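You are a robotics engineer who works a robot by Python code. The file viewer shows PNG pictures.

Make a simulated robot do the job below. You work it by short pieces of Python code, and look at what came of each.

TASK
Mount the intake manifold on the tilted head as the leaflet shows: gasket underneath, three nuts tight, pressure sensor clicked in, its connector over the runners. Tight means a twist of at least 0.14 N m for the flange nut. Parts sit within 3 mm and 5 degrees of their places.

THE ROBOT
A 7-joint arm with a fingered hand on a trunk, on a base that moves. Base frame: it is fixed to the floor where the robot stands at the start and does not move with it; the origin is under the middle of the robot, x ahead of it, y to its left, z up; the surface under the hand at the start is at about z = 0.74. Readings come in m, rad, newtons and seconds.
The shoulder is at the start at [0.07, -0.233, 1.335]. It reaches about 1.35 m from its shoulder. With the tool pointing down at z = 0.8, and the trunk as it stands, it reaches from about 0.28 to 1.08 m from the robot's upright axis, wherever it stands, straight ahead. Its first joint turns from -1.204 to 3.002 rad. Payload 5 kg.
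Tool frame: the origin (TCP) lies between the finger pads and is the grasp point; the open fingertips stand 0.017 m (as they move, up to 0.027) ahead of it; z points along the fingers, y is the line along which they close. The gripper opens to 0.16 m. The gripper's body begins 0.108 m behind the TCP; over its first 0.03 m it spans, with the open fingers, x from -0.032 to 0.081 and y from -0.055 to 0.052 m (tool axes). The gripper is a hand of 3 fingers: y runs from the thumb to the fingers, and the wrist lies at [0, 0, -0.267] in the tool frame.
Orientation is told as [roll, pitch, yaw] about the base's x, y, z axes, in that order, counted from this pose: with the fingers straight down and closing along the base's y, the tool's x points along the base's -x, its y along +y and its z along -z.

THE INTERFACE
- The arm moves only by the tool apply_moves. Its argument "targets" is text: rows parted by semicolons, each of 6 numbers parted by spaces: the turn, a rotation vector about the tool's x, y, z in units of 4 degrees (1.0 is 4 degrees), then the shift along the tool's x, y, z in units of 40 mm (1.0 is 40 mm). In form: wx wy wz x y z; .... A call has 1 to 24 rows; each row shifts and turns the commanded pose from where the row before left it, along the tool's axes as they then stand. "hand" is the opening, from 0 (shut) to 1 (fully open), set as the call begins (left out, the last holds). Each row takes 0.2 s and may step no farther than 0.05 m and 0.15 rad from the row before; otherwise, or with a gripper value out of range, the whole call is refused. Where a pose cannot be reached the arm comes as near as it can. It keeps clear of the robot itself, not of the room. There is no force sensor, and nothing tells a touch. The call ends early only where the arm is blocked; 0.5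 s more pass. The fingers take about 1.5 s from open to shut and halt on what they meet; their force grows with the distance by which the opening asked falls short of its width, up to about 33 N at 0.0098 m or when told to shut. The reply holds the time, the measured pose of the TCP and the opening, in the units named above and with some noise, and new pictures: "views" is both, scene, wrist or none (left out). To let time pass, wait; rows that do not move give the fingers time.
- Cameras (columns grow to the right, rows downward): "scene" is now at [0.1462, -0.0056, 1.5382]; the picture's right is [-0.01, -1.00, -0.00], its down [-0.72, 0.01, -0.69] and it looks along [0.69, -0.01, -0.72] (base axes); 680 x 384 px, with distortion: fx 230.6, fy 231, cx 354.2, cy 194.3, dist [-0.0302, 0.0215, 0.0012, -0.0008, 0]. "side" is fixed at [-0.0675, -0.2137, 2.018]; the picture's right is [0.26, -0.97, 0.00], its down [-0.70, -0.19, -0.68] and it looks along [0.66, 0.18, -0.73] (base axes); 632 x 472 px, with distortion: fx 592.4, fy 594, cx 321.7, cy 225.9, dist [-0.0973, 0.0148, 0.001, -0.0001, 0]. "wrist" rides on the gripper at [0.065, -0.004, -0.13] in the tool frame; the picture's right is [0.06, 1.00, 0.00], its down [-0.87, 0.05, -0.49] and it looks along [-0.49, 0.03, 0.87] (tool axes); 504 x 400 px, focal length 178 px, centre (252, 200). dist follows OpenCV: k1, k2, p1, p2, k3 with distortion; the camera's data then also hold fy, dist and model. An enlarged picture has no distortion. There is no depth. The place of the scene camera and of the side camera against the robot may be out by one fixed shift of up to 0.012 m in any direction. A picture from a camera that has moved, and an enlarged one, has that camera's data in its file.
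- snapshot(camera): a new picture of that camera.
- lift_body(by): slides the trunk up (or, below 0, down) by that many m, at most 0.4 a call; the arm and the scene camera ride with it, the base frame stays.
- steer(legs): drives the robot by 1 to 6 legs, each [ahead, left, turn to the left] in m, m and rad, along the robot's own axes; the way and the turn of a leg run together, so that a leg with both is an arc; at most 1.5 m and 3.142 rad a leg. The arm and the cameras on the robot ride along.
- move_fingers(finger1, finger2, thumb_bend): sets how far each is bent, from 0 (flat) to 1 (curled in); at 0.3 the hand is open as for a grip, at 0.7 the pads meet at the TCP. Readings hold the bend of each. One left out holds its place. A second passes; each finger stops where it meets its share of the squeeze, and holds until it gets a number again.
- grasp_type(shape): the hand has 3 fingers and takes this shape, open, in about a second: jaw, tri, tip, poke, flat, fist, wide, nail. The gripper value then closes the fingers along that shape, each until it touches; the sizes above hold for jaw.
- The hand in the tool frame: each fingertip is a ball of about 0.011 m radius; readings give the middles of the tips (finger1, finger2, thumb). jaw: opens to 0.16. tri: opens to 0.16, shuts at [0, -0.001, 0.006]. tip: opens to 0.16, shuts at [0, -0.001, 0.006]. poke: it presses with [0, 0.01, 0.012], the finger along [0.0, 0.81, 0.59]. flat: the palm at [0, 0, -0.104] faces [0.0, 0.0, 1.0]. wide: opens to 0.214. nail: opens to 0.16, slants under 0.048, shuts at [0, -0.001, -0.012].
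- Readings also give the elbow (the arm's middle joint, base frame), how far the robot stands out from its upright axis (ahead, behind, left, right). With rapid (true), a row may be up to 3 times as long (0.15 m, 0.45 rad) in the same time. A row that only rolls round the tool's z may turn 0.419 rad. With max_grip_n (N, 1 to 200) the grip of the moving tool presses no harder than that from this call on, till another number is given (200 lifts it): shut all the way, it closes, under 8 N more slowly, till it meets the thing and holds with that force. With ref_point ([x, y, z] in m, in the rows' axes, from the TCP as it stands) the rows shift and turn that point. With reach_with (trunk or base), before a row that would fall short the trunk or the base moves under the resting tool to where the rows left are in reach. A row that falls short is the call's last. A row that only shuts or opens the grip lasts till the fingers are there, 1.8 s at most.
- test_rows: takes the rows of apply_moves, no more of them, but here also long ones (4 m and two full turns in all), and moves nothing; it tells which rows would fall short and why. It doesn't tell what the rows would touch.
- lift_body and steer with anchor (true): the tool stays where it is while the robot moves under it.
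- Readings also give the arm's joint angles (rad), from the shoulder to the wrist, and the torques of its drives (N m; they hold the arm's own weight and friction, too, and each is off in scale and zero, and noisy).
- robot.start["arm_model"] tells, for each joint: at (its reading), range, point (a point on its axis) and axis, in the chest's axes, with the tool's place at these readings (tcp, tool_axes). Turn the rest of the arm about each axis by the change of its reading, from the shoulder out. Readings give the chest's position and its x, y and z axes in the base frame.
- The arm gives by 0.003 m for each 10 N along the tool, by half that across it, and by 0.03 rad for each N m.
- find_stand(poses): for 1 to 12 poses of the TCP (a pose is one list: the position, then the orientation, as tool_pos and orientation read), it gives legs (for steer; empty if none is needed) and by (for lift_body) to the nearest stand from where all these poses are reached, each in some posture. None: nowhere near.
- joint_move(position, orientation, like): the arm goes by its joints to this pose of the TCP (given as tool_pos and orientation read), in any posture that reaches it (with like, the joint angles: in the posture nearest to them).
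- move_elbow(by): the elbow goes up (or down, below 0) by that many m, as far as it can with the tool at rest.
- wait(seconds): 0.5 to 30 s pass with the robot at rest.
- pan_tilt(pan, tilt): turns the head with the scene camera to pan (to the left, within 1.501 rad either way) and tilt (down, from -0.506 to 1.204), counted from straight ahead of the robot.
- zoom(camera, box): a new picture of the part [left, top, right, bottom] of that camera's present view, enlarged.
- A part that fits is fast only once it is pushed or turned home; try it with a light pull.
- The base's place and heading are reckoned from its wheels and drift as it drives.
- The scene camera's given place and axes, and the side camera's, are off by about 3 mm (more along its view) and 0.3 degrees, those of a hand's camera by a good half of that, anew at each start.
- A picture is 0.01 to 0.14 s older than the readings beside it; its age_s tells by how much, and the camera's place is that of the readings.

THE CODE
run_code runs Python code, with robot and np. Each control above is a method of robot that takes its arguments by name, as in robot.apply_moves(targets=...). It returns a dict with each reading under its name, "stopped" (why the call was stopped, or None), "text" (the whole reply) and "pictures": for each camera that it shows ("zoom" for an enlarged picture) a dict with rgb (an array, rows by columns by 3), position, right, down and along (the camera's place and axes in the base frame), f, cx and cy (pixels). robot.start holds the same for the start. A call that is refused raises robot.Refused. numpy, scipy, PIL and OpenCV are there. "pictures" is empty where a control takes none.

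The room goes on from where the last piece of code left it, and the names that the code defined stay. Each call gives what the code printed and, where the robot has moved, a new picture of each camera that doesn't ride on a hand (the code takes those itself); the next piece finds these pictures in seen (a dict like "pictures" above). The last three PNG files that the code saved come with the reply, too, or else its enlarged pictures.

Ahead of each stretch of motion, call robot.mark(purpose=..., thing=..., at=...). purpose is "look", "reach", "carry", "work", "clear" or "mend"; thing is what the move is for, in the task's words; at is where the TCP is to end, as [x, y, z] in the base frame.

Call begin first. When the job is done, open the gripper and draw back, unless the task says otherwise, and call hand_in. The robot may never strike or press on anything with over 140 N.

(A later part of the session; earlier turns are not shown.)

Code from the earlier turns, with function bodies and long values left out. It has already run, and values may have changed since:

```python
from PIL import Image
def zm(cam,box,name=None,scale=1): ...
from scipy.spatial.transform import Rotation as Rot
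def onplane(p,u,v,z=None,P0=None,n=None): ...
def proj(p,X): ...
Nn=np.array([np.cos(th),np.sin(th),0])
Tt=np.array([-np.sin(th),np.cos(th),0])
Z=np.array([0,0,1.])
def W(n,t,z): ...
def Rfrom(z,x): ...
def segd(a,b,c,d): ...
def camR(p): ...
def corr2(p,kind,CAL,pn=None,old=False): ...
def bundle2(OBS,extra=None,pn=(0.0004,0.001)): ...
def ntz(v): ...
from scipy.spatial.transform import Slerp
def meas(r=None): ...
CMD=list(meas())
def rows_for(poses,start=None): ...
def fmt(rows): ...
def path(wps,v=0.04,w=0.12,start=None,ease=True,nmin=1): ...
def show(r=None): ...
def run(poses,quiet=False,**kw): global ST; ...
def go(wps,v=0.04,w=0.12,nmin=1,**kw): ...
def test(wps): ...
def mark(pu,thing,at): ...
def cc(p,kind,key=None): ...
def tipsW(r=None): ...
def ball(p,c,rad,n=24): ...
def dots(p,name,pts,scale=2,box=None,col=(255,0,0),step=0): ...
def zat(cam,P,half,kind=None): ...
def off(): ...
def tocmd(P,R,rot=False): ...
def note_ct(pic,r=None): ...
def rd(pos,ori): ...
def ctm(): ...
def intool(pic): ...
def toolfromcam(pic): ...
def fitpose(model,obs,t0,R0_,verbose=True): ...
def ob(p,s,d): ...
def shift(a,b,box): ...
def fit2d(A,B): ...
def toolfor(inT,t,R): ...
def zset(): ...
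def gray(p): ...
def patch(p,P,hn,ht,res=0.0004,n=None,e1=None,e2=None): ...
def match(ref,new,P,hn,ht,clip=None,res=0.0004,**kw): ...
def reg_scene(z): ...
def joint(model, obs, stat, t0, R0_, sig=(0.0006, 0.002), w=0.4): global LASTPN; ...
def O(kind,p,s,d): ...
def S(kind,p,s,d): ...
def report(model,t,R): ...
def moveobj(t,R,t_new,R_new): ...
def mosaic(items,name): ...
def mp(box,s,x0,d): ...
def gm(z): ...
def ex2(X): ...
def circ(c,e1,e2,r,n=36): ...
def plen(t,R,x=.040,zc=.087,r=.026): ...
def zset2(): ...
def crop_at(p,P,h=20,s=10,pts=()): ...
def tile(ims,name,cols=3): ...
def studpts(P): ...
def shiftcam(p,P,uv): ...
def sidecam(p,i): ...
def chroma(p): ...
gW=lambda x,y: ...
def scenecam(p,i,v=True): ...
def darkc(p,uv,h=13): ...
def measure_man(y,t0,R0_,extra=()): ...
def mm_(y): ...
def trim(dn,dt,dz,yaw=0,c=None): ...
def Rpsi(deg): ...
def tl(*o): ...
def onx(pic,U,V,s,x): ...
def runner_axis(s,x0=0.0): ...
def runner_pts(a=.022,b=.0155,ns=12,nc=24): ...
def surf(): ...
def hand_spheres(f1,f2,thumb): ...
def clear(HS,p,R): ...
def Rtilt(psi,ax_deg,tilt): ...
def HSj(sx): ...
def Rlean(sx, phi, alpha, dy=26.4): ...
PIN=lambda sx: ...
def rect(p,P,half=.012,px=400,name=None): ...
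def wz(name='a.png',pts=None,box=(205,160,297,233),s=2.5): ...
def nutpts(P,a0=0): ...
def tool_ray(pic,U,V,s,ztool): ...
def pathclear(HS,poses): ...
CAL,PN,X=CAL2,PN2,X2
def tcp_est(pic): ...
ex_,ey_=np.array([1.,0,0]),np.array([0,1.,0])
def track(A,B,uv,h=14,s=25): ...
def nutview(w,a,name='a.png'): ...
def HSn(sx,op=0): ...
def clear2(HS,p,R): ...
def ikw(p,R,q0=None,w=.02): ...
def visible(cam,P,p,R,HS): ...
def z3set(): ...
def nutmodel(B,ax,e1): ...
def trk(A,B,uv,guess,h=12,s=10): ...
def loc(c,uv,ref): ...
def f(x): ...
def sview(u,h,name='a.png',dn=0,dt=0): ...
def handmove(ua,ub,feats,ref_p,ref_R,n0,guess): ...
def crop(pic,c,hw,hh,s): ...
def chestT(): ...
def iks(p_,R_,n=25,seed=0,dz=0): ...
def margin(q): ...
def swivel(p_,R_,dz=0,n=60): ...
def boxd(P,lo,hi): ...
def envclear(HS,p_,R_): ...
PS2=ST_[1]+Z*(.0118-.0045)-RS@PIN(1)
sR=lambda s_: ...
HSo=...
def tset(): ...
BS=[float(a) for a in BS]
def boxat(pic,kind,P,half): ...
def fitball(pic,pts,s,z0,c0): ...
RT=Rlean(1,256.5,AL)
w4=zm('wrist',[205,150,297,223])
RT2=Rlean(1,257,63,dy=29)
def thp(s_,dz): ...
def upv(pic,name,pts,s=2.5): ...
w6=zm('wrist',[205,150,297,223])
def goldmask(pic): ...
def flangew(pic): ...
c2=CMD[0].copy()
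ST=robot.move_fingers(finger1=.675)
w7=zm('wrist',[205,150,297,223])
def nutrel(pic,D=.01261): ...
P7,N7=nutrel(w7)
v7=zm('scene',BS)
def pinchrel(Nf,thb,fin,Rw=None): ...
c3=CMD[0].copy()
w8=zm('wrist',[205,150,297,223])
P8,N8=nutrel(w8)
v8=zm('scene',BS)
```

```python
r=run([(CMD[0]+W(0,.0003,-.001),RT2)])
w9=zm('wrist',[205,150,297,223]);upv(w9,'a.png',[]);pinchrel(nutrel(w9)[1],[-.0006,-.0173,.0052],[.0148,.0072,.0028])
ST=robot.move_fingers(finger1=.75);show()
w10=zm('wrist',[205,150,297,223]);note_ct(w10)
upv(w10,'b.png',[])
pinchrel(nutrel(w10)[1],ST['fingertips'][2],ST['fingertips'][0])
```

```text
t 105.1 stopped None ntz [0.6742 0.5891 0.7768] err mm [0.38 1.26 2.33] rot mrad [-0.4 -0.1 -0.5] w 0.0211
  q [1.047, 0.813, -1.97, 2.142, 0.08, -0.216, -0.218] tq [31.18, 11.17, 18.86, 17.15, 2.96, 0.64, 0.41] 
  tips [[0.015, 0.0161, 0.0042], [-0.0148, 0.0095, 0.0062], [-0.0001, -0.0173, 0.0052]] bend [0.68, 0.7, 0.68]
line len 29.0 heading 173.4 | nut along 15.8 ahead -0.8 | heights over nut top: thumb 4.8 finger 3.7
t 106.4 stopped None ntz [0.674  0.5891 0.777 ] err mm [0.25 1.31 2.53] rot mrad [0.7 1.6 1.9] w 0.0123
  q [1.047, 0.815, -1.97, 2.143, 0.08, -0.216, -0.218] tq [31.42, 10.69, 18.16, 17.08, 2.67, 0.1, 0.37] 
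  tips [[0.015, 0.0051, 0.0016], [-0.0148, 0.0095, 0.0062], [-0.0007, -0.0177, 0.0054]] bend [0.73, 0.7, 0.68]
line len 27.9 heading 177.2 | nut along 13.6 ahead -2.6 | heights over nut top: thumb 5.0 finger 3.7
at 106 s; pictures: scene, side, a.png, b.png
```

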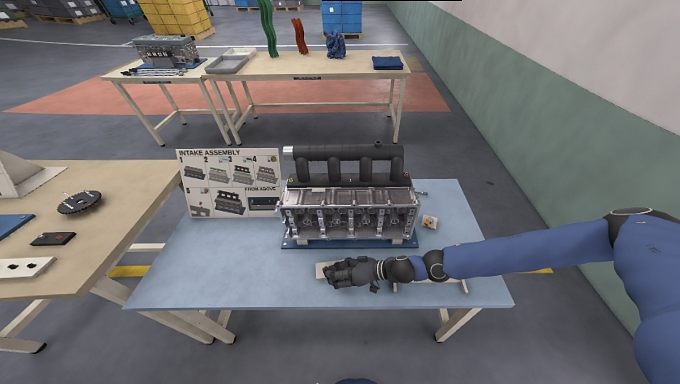

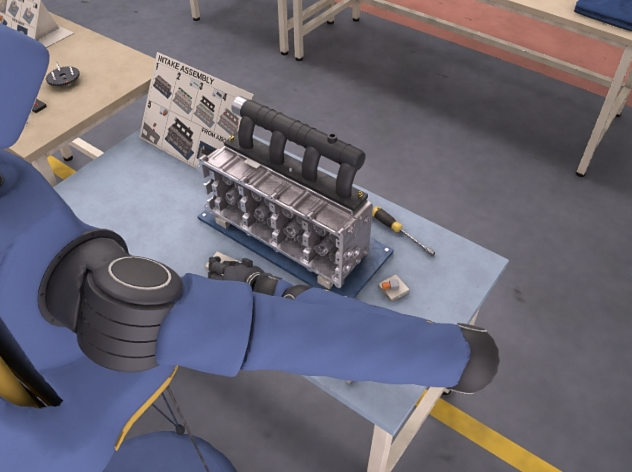

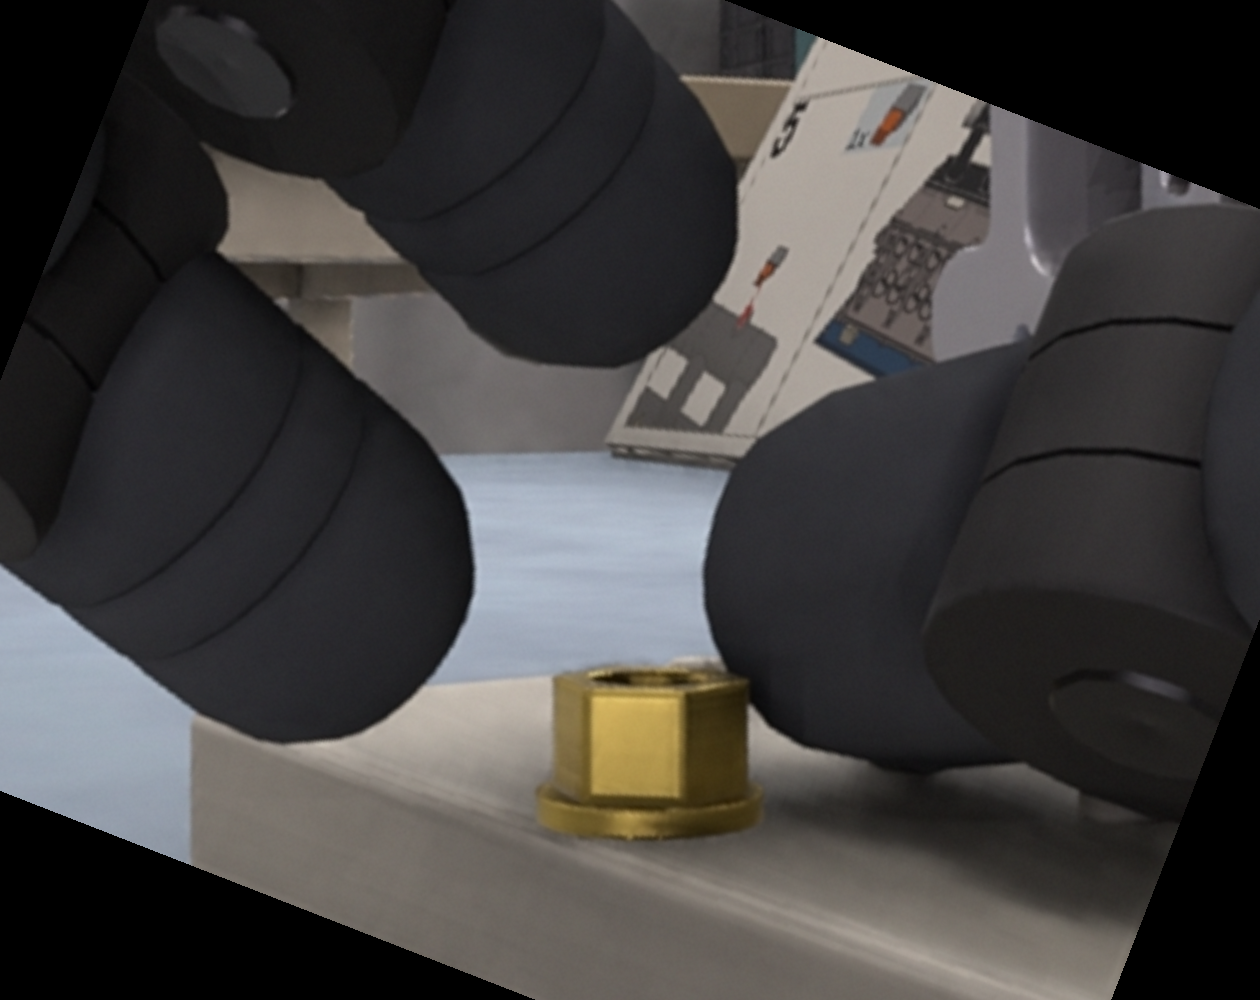

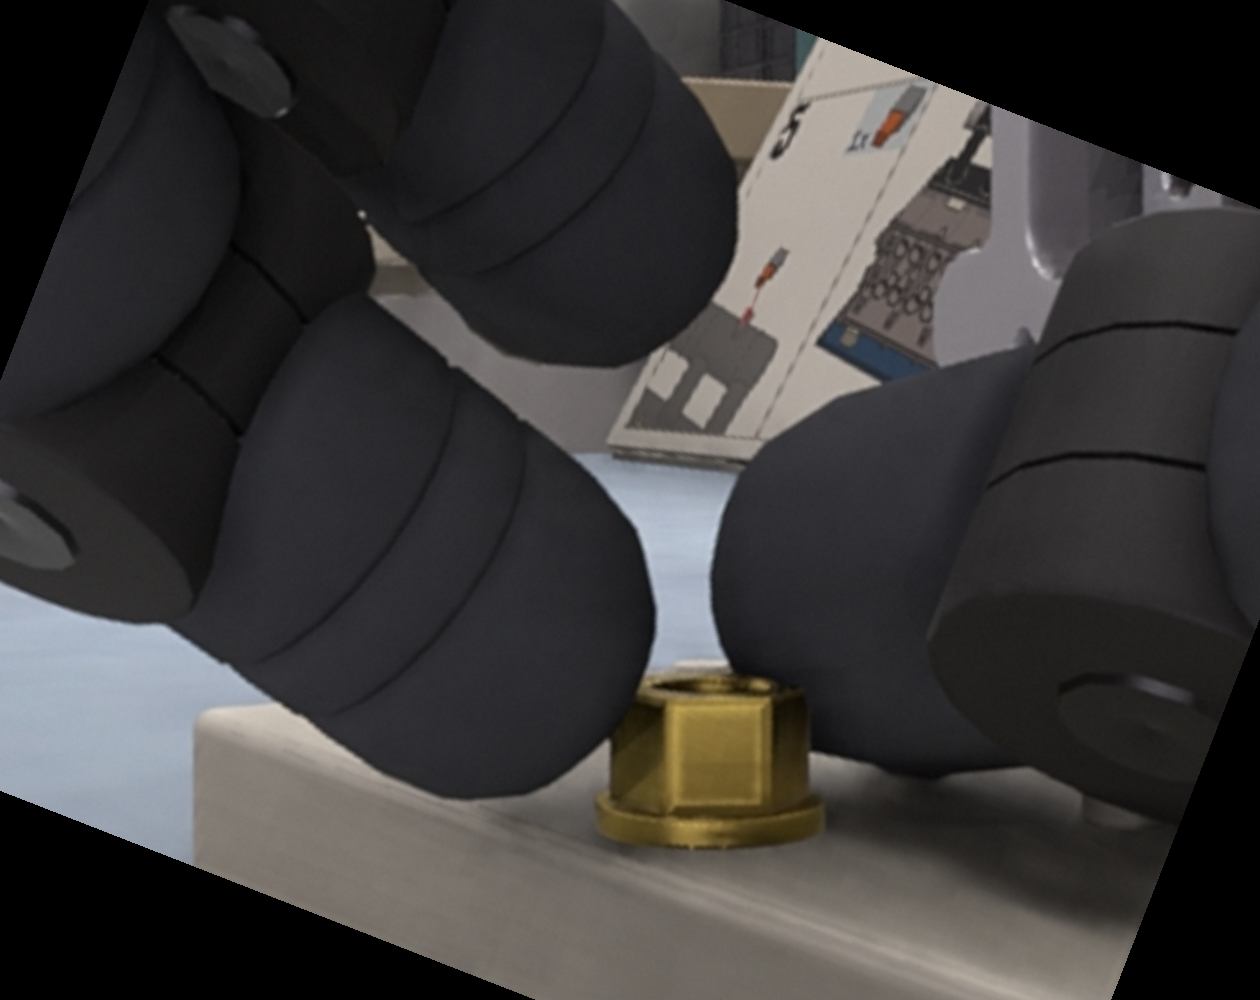

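```python
mark('carry','last flange nut to the middle stud',PS2)
c4=CMD[0].copy()
r=run([(c4+Z*.002,RT2),(c4+Z*.005,RT2)])
w11=zm('wrist',[205,150,297,223]);note_ct(w11)
upv(w11,'b.png',[])
pinchrel(nutrel(w11)[1],ST['fingertips'][2],ST['fingertips'][0])
def nutcrop(ws,name,c=(500,260),h=190,s=1.6):
    tile([Image.fromarray(w['rgb']).resize((1260,1000),Image.BICUBIC).crop((c[0]-h,c[1]-h,c[0]+h,c[1]+h)).resize((int(2*h*s),int(2*h*s)),Image.BICUBIC) for w in ws],name,2)
nutcrop([w10,w11],'a.png')
```

```text
t 107.3 stopped None ntz [0.6725 0.5877 0.7805] err mm [-1.25 -0.1   1.03] rot mrad [-0.4  1.1 -0.7] w 0.0093
  q [1.051, 0.819, -1.967, 2.15, 0.075, -0.218, -0.215] tq [30.63, 9.73, 17.94, 17.3, 2.68, 0.45, 0.44] 
  tips [[0.0151, 0.0, -0.0023], [-0.0148, 0.0095, 0.0062], [-0.0007, -0.0177, 0.0054]] bend [0.75, 0.7, 0.68]
line len 24.9 heading -170.5 | nut along 11.4 ahead -3.6 | heights over nut top: thumb 9.2 finger 7.4
at 107 s; pictures: scene, side, b.png, a.png
```

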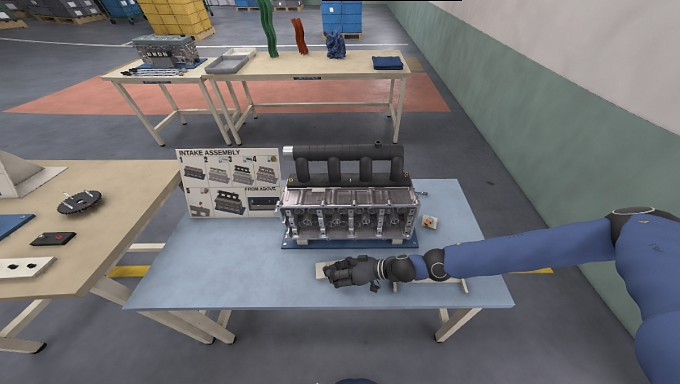

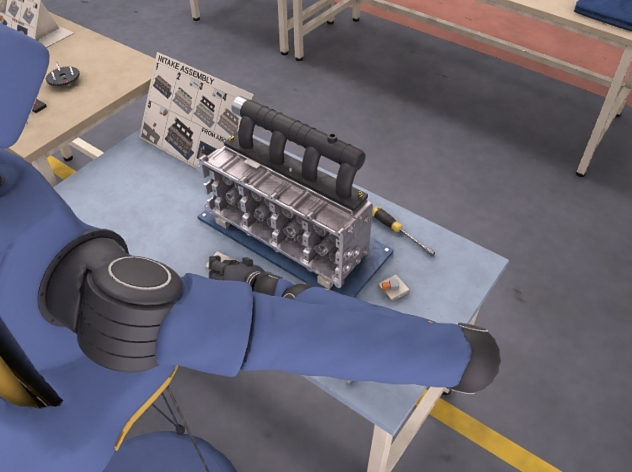

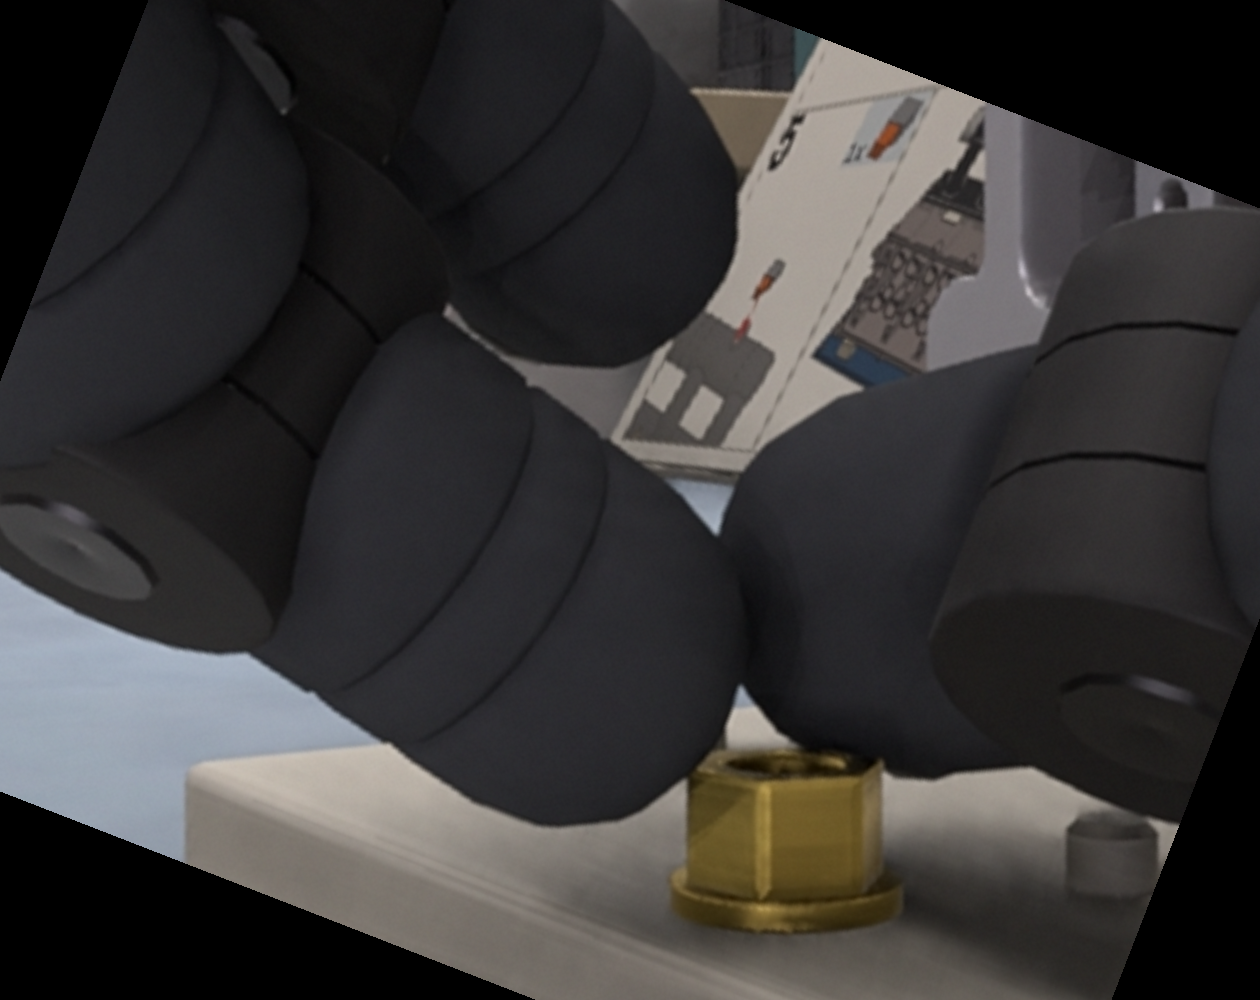

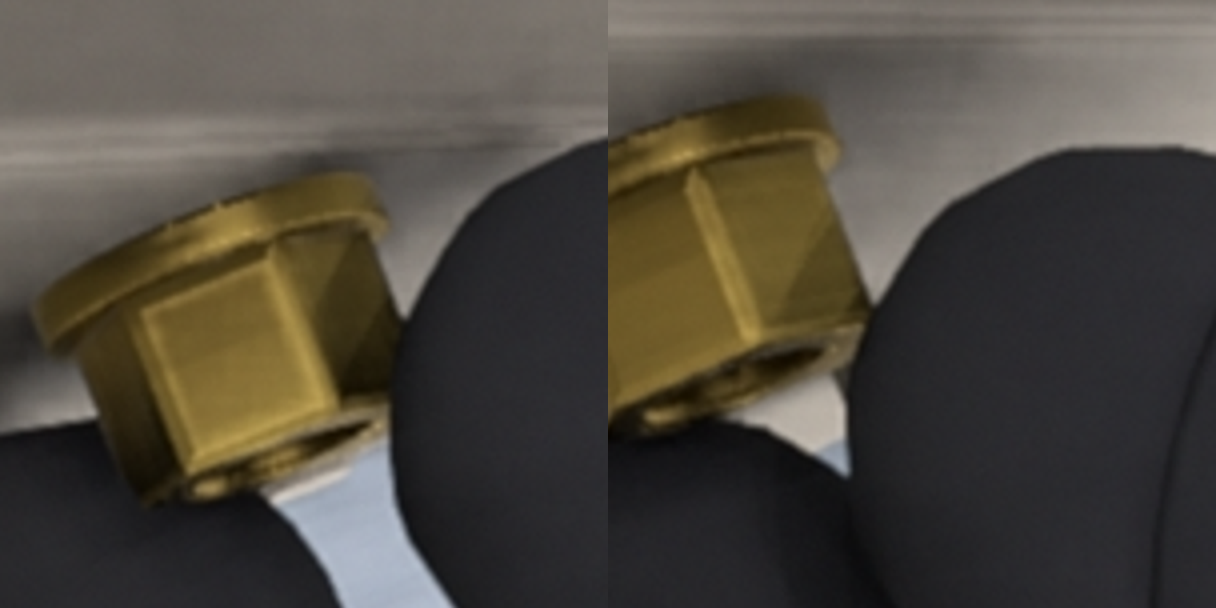

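```python
P11,_=nutrel(w11);print(ntz(P11))
RN=Rpsi(26.7);NOFF=np.array([-.0073,-.001,0])
PN1=np.r_[P11[:2],.7548]-RN@NOFF
mark('mend','last flange nut on the tray',PN1)
s3=Slerp([0,1],Rot.from_matrix([CMD[1],RN]))
wp=[(CMD[0]+Z*.012,s3(.08).as_matrix()),(PN1+Z*.048,RN)]
ps=path(wp,v=.02,w=.145);q=np.array(ST['joint angles'])
for p_,R_ in ps:
    q,e=ikw(p_,R_,q);print(ntz(p_),envclear(HSj(1),p_,R_),np.round(q,2),round(e,3))
print(envclear(HSo,*ps[-1]))
test(wp)
```

```text
[0.6789 0.5796 0.7542]
[0.6738 0.5878 0.79  ] [232.1  43.4  15.1] [ 1.09  0.82 -1.96  2.18  0.01 -0.29 -0.13] 0.0
[0.6738 0.5877 0.794 ] [223.8  45.4  19.4] [ 1.16  0.78 -1.96  2.22 -0.13 -0.42  0.02] 0.0
[0.6737 0.5873 0.7966] [217.1  47.3  22.2] [ 1.23  0.73 -1.96  2.24 -0.29 -0.52  0.22] 0.0
[0.6735 0.5865 0.7986] [211.3  48.8  24.5] [ 1.31  0.66 -1.97  2.25 -0.47 -0.58  0.46] 0.0
[0.6734 0.5854 0.8002] [206.6  50.   26.3] [ 1.39  0.57 -1.98  2.25 -0.66 -0.58  0.71] 0.0
[0.6731 0.5841 0.8013] [202.7  50.8  27.9] [ 1.46  0.47 -1.99  2.23 -0.83 -0.54  0.94] 0.0
[0.6728 0.5824 0.8021] [196.7  51.4  29.2] [ 1.51  0.38 -1.99  2.2  -0.96 -0.46  1.12] 0.0
[0.6725 0.5805 0.8026] [189.5  49.   30.2] [ 1.55  0.3  -1.99  2.16 -1.07 -0.36  1.26] 0.0
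[0.6721 0.5783 0.8028] [181.9  44.7  30.8] [ 1.57  0.22 -1.99  2.1  -1.16 -0.24  1.35] 0.0
[0.6719 0.5772 0.8028] [178.7  42.5  31. ] [ 1.57  0.19 -1.99  2.08 -1.2  -0.19  1.39] 0.0
[178.7  39.3  31. ]
11 every row is in reach
fingertips at the last pose, as now bent (base frame): [[0.816, 0.303, 0.805], [0.845, 0.317, 0.797], [0.833, 0.287, 0.798]]
at 107 s; pictures: scene, side
```

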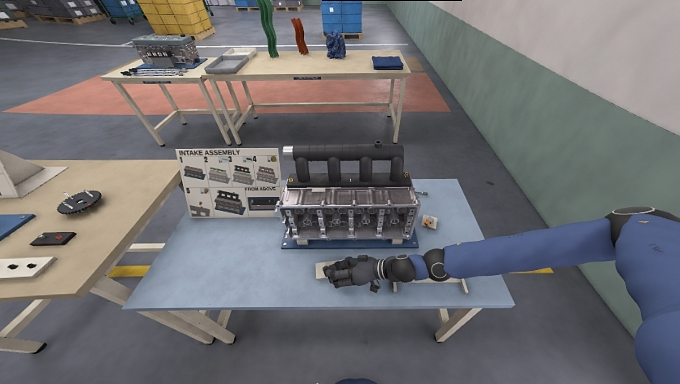

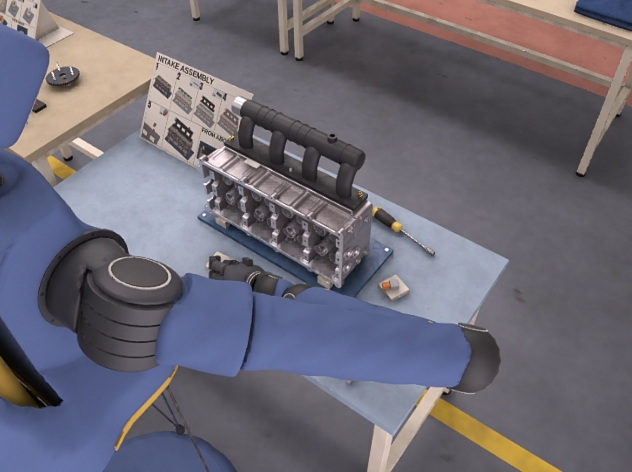

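```python
r=run([(CMD[0]+Z*.005,CMD[1])]+ps)
ST=robot.grasp_type(shape='nail');show()
w12=zm('wrist',[205,140,297,213]);note_ct(w12)
dots(cc(w12,'wrist'),'a.png',nutpts(np.r_[P11[:2],.7631]),2.5)
v12=zm('scene',BS);dots(cc(v12,'scene'),'c.png',nutpts(np.r_[P11[:2],.7631]),2)
wf12=robot.snapshot(camera='wrist')['pictures']['wrist'];dots(cc(wf12,'wrist'),'b.png',[X['trNR'],X['trFR'],X['trFL'],X['trNL']],2)
```

```text
t 110.0 stopped None ntz [0.6719 0.5784 0.8038] err mm [-0.02  1.18  1.  ] rot mrad [ 1.8 -3.6 -2.5] w 0.0086
  q [1.576, 0.19, -1.984, 2.091, -1.204, -0.204, 1.407] tq [44.09, 1.57, 20.47, 8.15, 0.06, -0.41, 0.44] 
  tips [[0.0151, 0.0, -0.0023], [-0.0148, 0.0095, 0.0062], [0.0007, -0.0171, 0.005]] bend [0.75, 0.7, 0.68]
t 110.9 stopped None ntz [0.6717 0.5785 0.8038] err mm [-0.18  1.33  1.  ] rot mrad [-0.9 -2.7 -2.5] w 0.1589
  q [1.576, 0.187, -1.986, 2.089, -1.206, -0.202, 1.408] tq [43.56, 1.17, 20.06, 8.44, 0.43, -0.58, 0.43] 
  tips [[0.0149, 0.0855, 0.0082], [-0.0153, 0.0874, 0.0063], [0.0005, -0.0918, 0.0045]] bend [0.32, 0.31, 0.32]
at 111 s; pictures: scene, side, a.png, c.png, b.png
```

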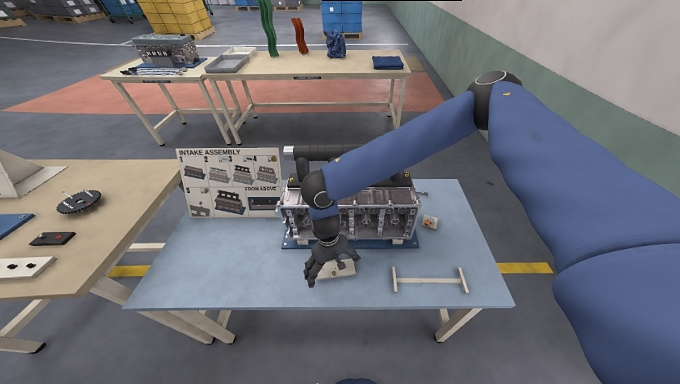

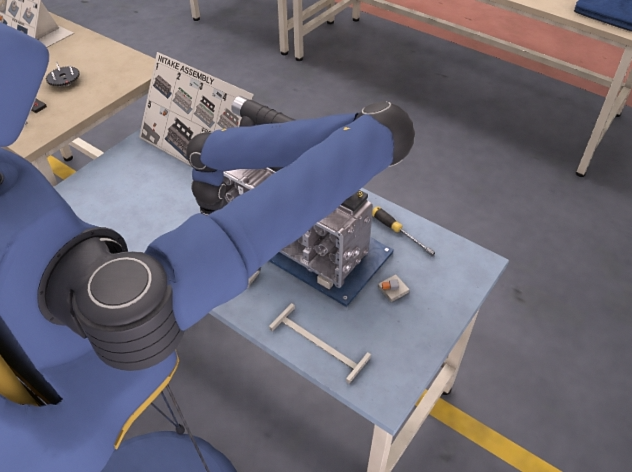

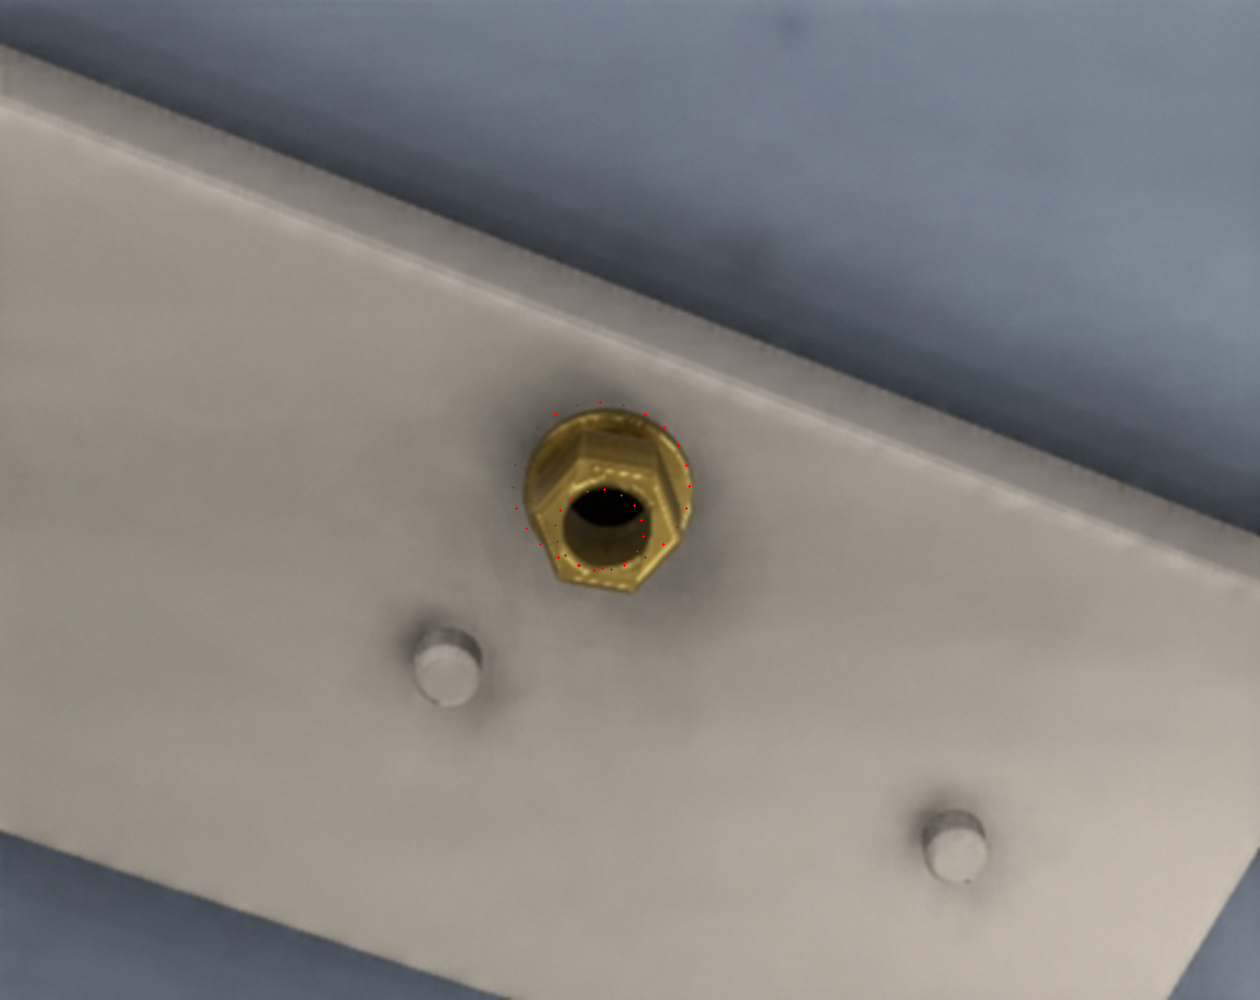

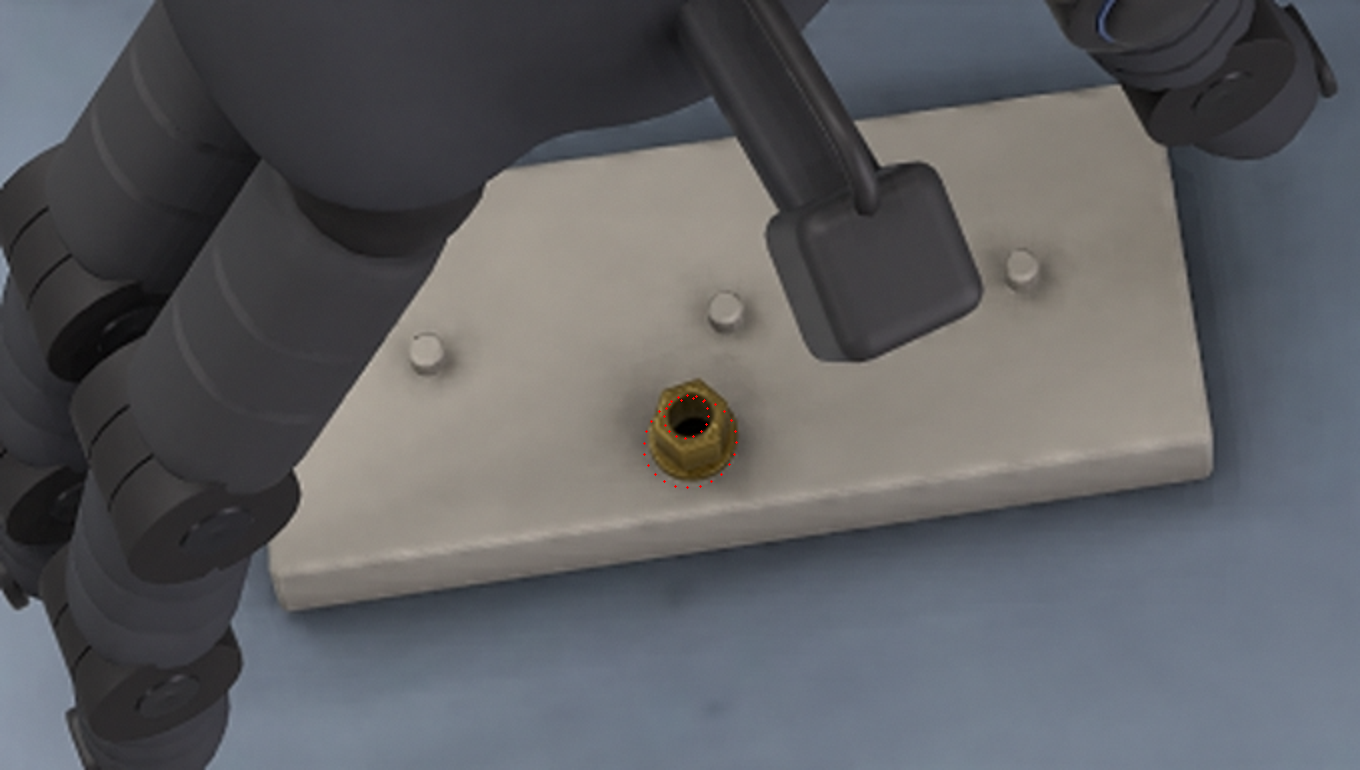

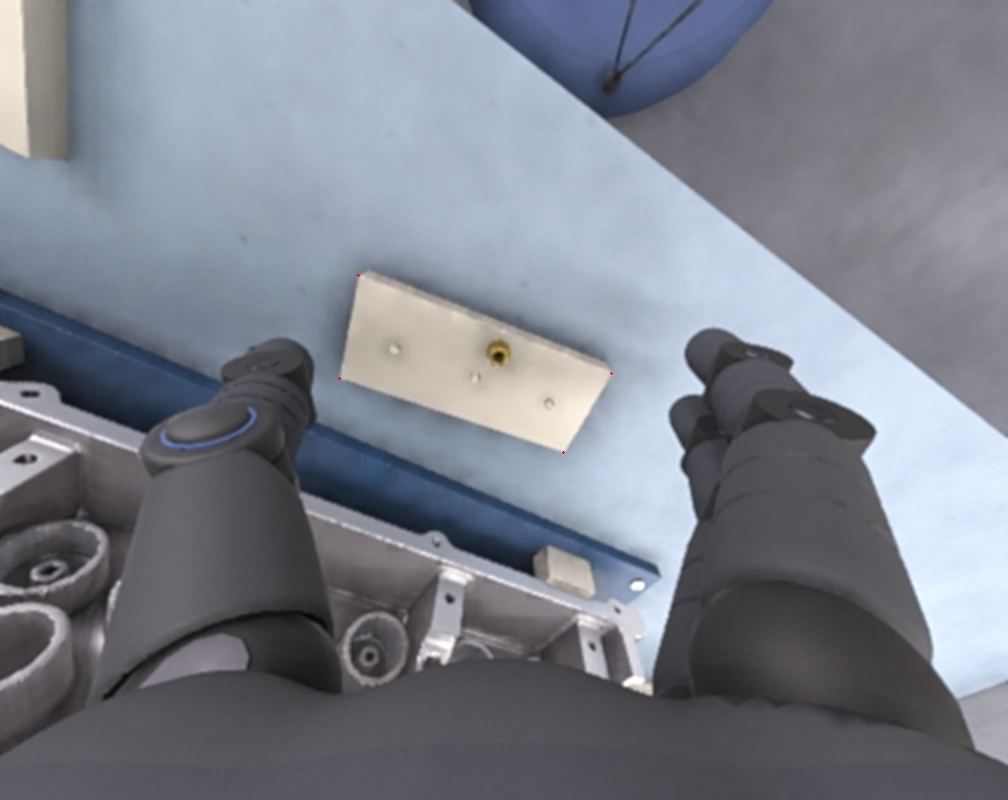

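```python
def hexfit(pic,pts,z,s=2.5):
    P_=np.array([onplane(pic,(U+.5)/s-.5,(V+.5)/s-.5,z=z) for U,V in pts]);c=P_.mean(0);d=P_-c
    a=np.arctan2(d@Tt,d@Nn);return c,(np.degrees(np.angle(np.exp(6j*a).sum())/6)+30)%60,np.linalg.norm(d,axis=1).mean()
cN,hx,rr=hexfit(cc(w12,'wrist'),[(578,458),(655,470),(679,538),(633,591),(558,579),(533,514)],.7627);print(ntz(cN),hx,rr)
psi=hx+60-90+31.7;print('psi',psi)
RN=Rpsi(psi)
off=(toolfromcam(w12)[0]+meas()[0])/2-CMD[0];cN=cN+(meas()[0]-toolfromcam(w12)[0])/2;print(ntz(off)*1e3)
PN1=np.r_[cN[:2],.7548]-RN@NOFF-np.r_[off[:2],0]
ps=path([(PN1+Z*.012,RN)],v=.007)
r=run(ps,hand=.085)
w13=zm('wrist',[205,160,297,233]);note_ct(w13)
a=np.array([-.0073,-.001,.012-.0081]);dots(intool(w13),'a.png',circ(a,ex_,ey_,.0033,24)+circ(a+[0,0,.0081],ex_,ey_,.0063,36),2.5)
print(ntz(toolfromcam(w13)[0]))
```

```text
[0.6784 0.5799 0.7627] 20.143127055686232 0.005680606208444395
psi 21.843127055686235
[-0.1539  1.5537  0.889 ]
t 112.7 stopped None ntz [0.6719 0.576  0.7691] err mm [ 0.52 -0.28  2.3 ] rot mrad [-8.  -9.7  4.3] w 0.0551
  q [1.534, 0.176, -2.016, 2.053, -1.194, -0.246, 1.464] tq [40.89, -0.55, 20.53, 9.16, 0.97, -0.44, 0.28] 
  tips [[0.0145, 0.0313, -0.0112], [-0.0145, 0.0321, -0.0114], [-0.0005, -0.0513, 0.0039]] bend [0.64, 0.64, 0.5]
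[0.672  0.5767 0.767 ]
at 113 s; pictures: scene, side, a.png
```

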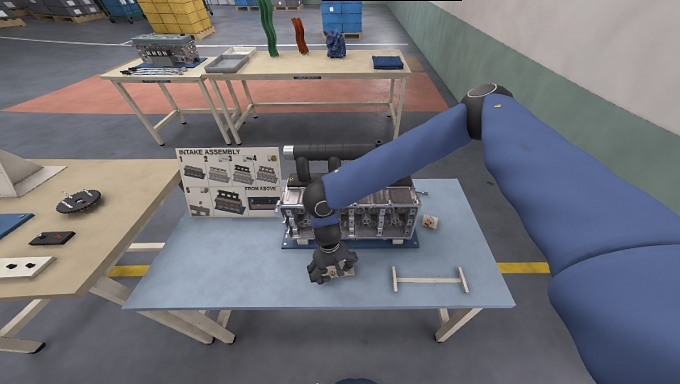

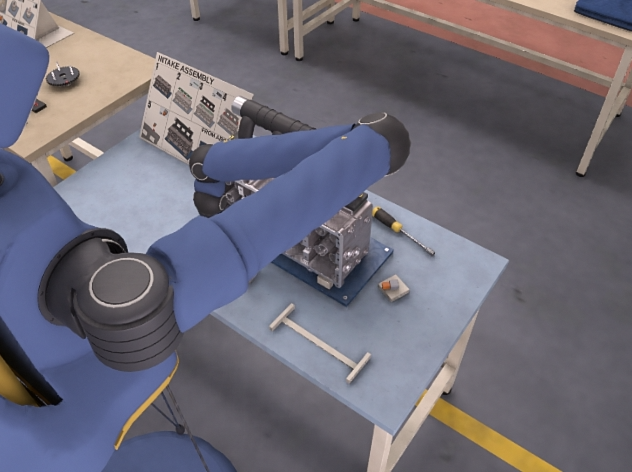

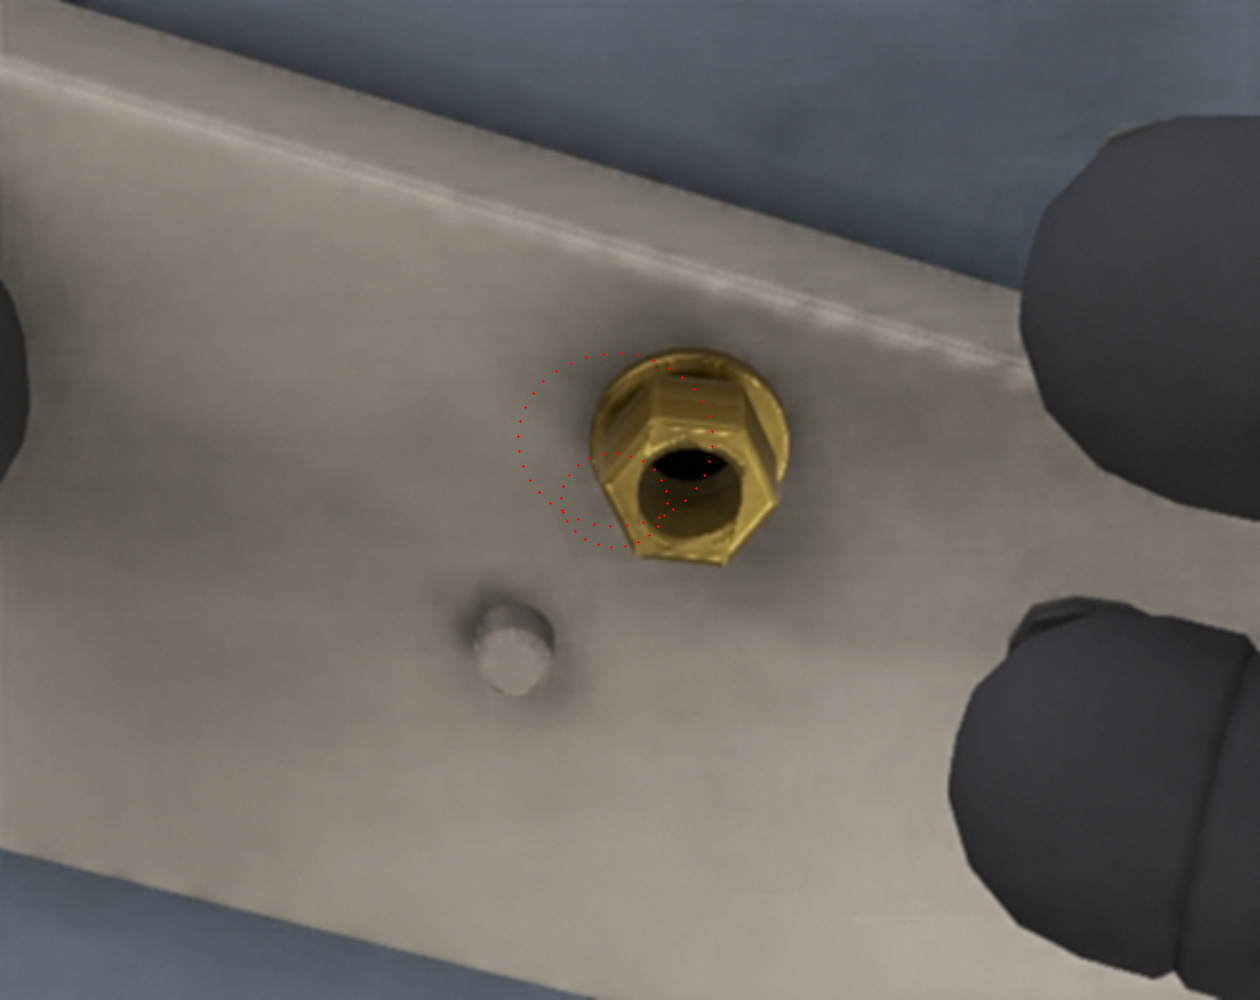

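```python
r=run([(CMD[0]+Z*.006,RN),(CMD[0]+Z*.006,RN)])
w13=zm('wrist',[205,160,297,233]);note_ct(w13)
a=np.array([-.0073,-.001,.019-.0081]);dots(intool(w13),'a.png',circ(a,ex_,ey_,.0033,24)+circ(a+[0,0,.0081],ex_,ey_,.0063,36),2.5)
print(ntz(toolfromcam(w13)[0]))
```

```text
t 114.5 stopped None ntz [0.6714 0.5767 0.7731] err mm [0.05 0.4  0.3 ] rot mrad [ 1.1 -2.8  2.3] w 0.0143
  q [1.536, 0.185, -2.011, 2.061, -1.189, -0.244, 1.461] tq [44.15, 0.19, 21.16, 8.81, 0.09, -0.5, 0.52] 
  tips [[0.0148, 0.0179, -0.0129], [-0.0155, 0.0171, -0.0124], [0.0001, -0.0185, -0.0129]] bend [0.72, 0.72, 0.58]
[0.6715 0.5774 0.7722]
at 114 s; pictures: scene, side, a.png
```

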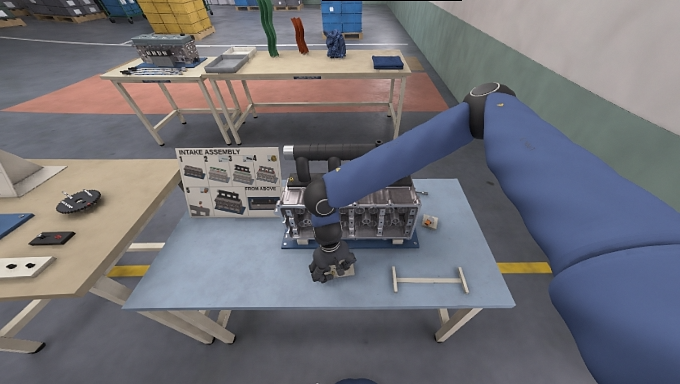

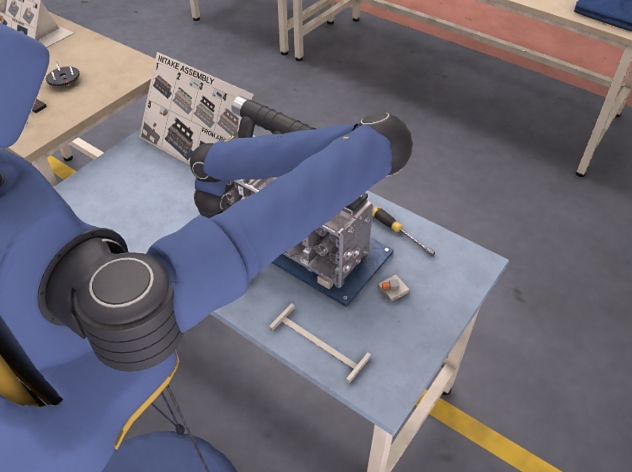

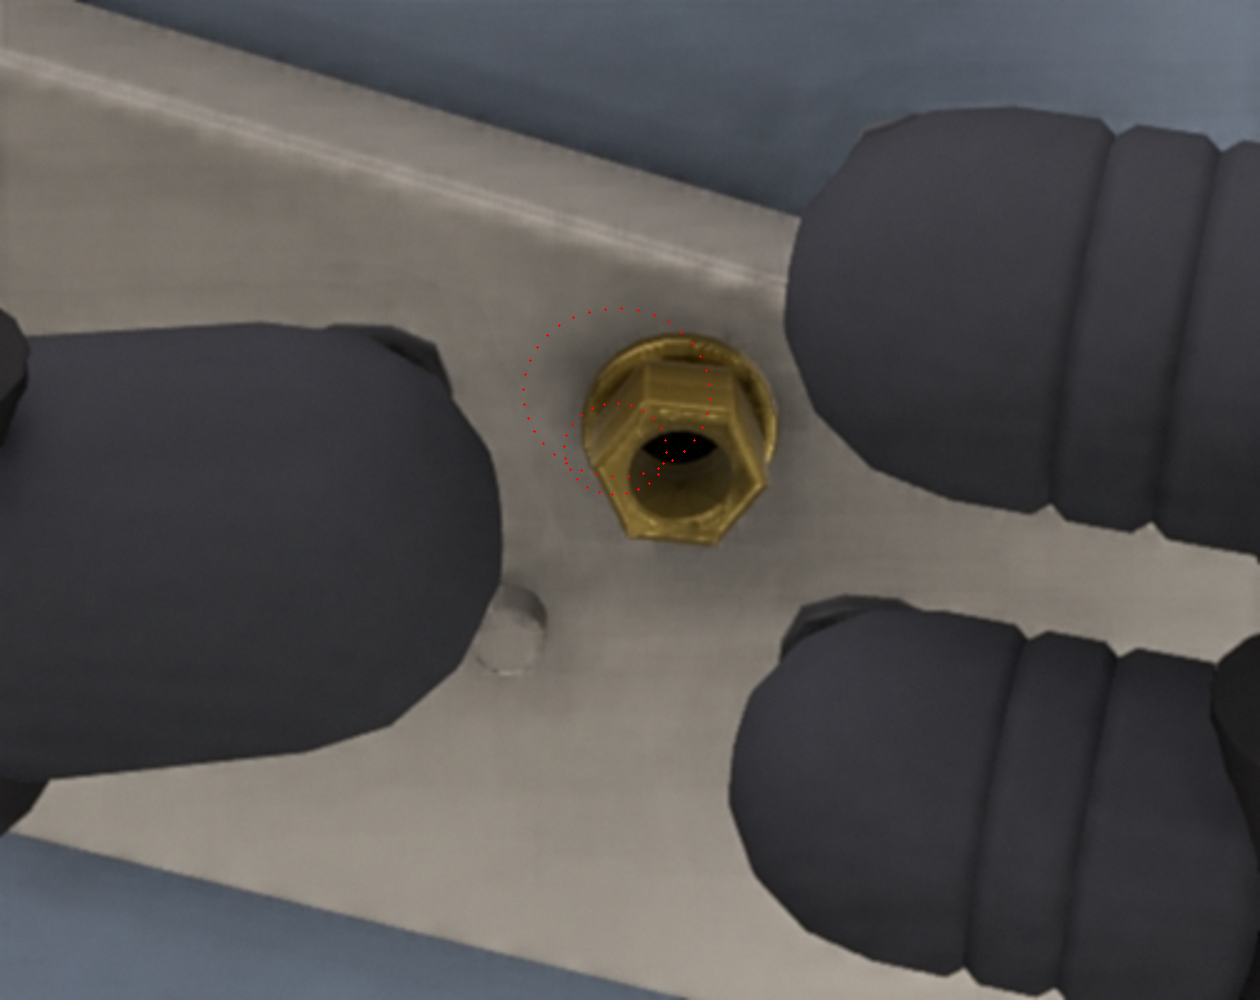

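```python
cN2,hx,rr=hexfit(cc(w13,'wrist'),[(645,405),(730,410),(768,486),(717,544),(630,539),(597,467)],.7627);print(ntz(cN2),hx,rr,ntz(cN2-cN)*1e3)
v13=zm('scene',[320,254,376,286]);dots(cc(v13,'scene'),'a.png',[X['trNR'],X['trFR'],X['pin3']],2)
w13b=zm('wrist',[120,90,300,233]);dots(cc(w13b,'wrist'),'b.png',[X['trNR'],X['trFR'],X['pin3']],2)
print(tool_ray(w13,681,475,2.5,.7727-.7627)*1e3)
```

```text
[0.678  0.5836 0.7627] 20.040747401119383 0.005604116590486849 [-0.3998  3.9134 -0.111 ]
[-8.4438  3.3031 10.    ]
at 114 s; pictures: a.png, b.png
```

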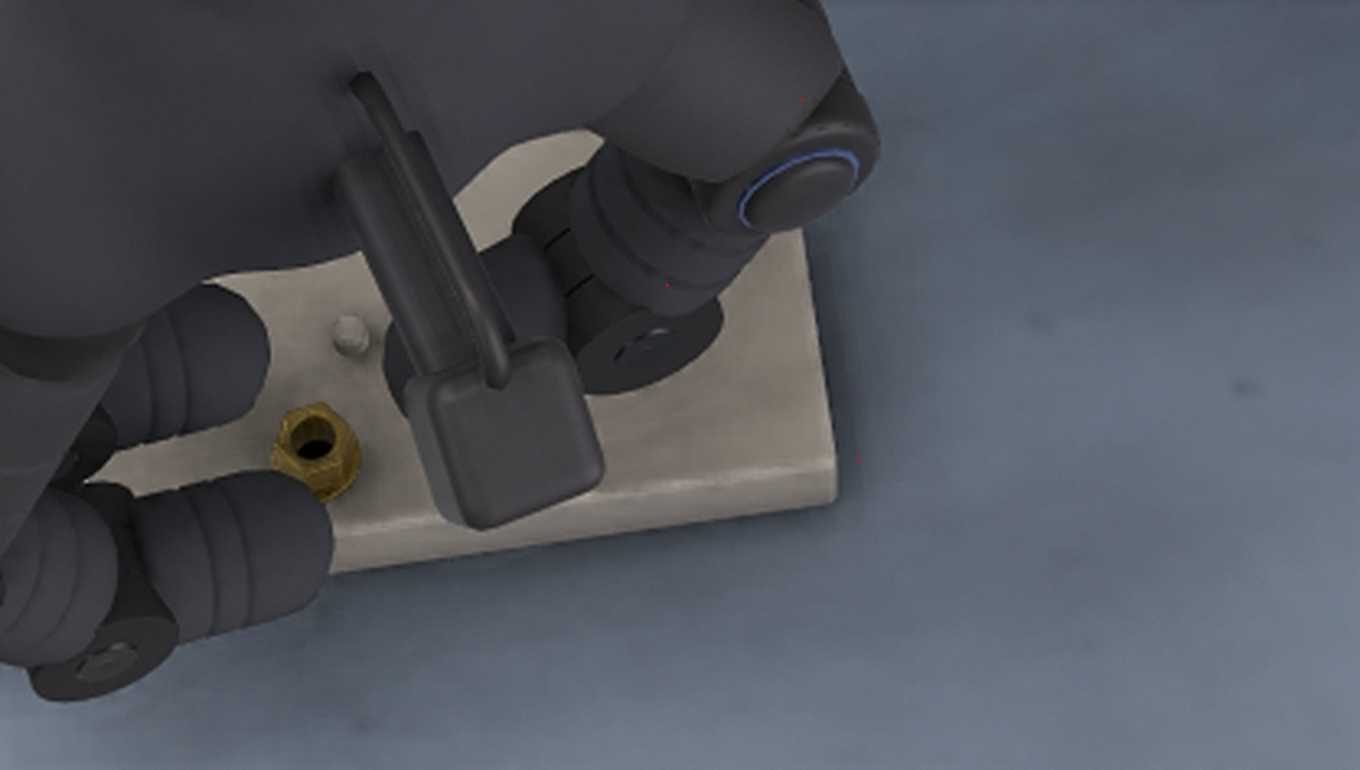

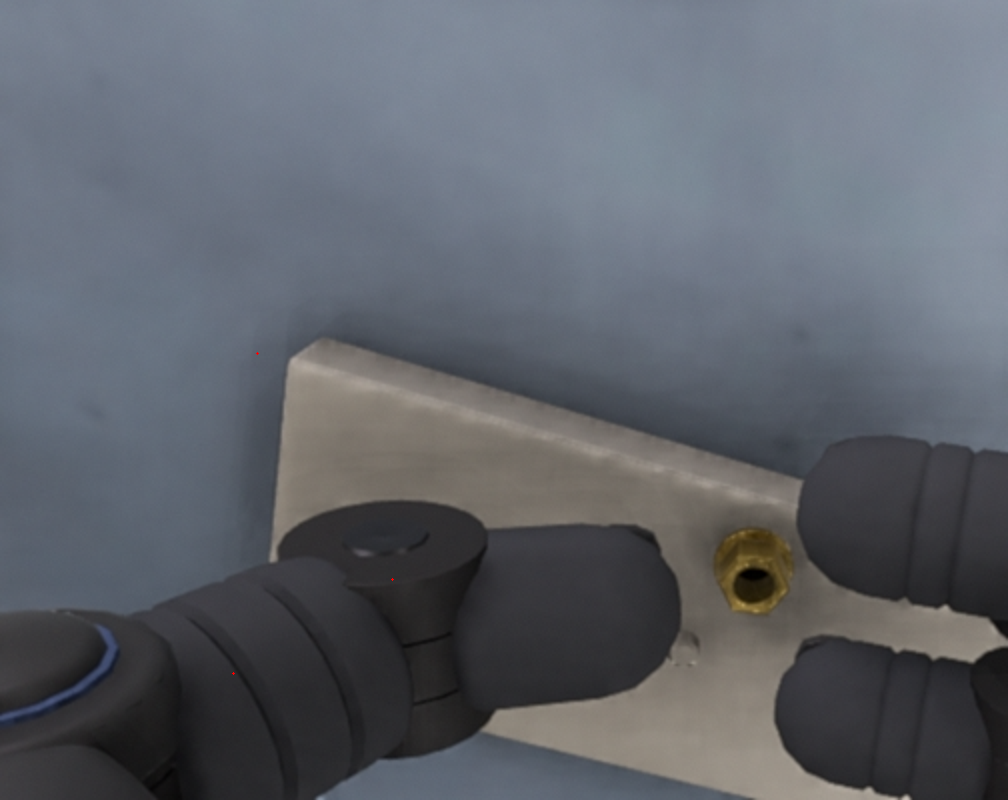

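```python
d=RN@np.array([-.0011,.0043,0])*.85
c5=CMD[0].copy()
r=run([(c5+d*.7-Z*.003,RN),(c5+d-Z*.008,RN),(c5+d-Z*.013,RN),(np.r_[(c5+d)[:2],.7555],RN)])
w14=zm('wrist',[205,160,297,233]);note_ct(w14)
a=np.array([-.0073,-.001,.0012-.0081]);dots(intool(w14),'a.png',circ(a,ex_,ey_,.0033,24)+circ(a+[0,0,.0081],ex_,ey_,.0063,36),2.5)
print(ntz(toolfromcam(w14)[0]))
```

```text
t 115.7 stopped None ntz [0.6719 0.5807 0.7549] err mm [ 1.06  0.7  -0.6 ] rot mrad [ 1.1 -2.8  3.3] w 0.0136
  q [1.511, 0.176, -2.021, 2.033, -1.18, -0.262, 1.443] tq [44.78, 1.25, 21.73, 9.11, 0.38, -0.7, 0.63] 
  tips [[0.0148, 0.0179, -0.0129], [-0.0155, 0.0171, -0.0124], [0.0001, -0.0185, -0.0129]] bend [0.72, 0.72, 0.58]
[0.6728 0.5827 0.7547]
at 116 s; pictures: scene, side, a.png
```

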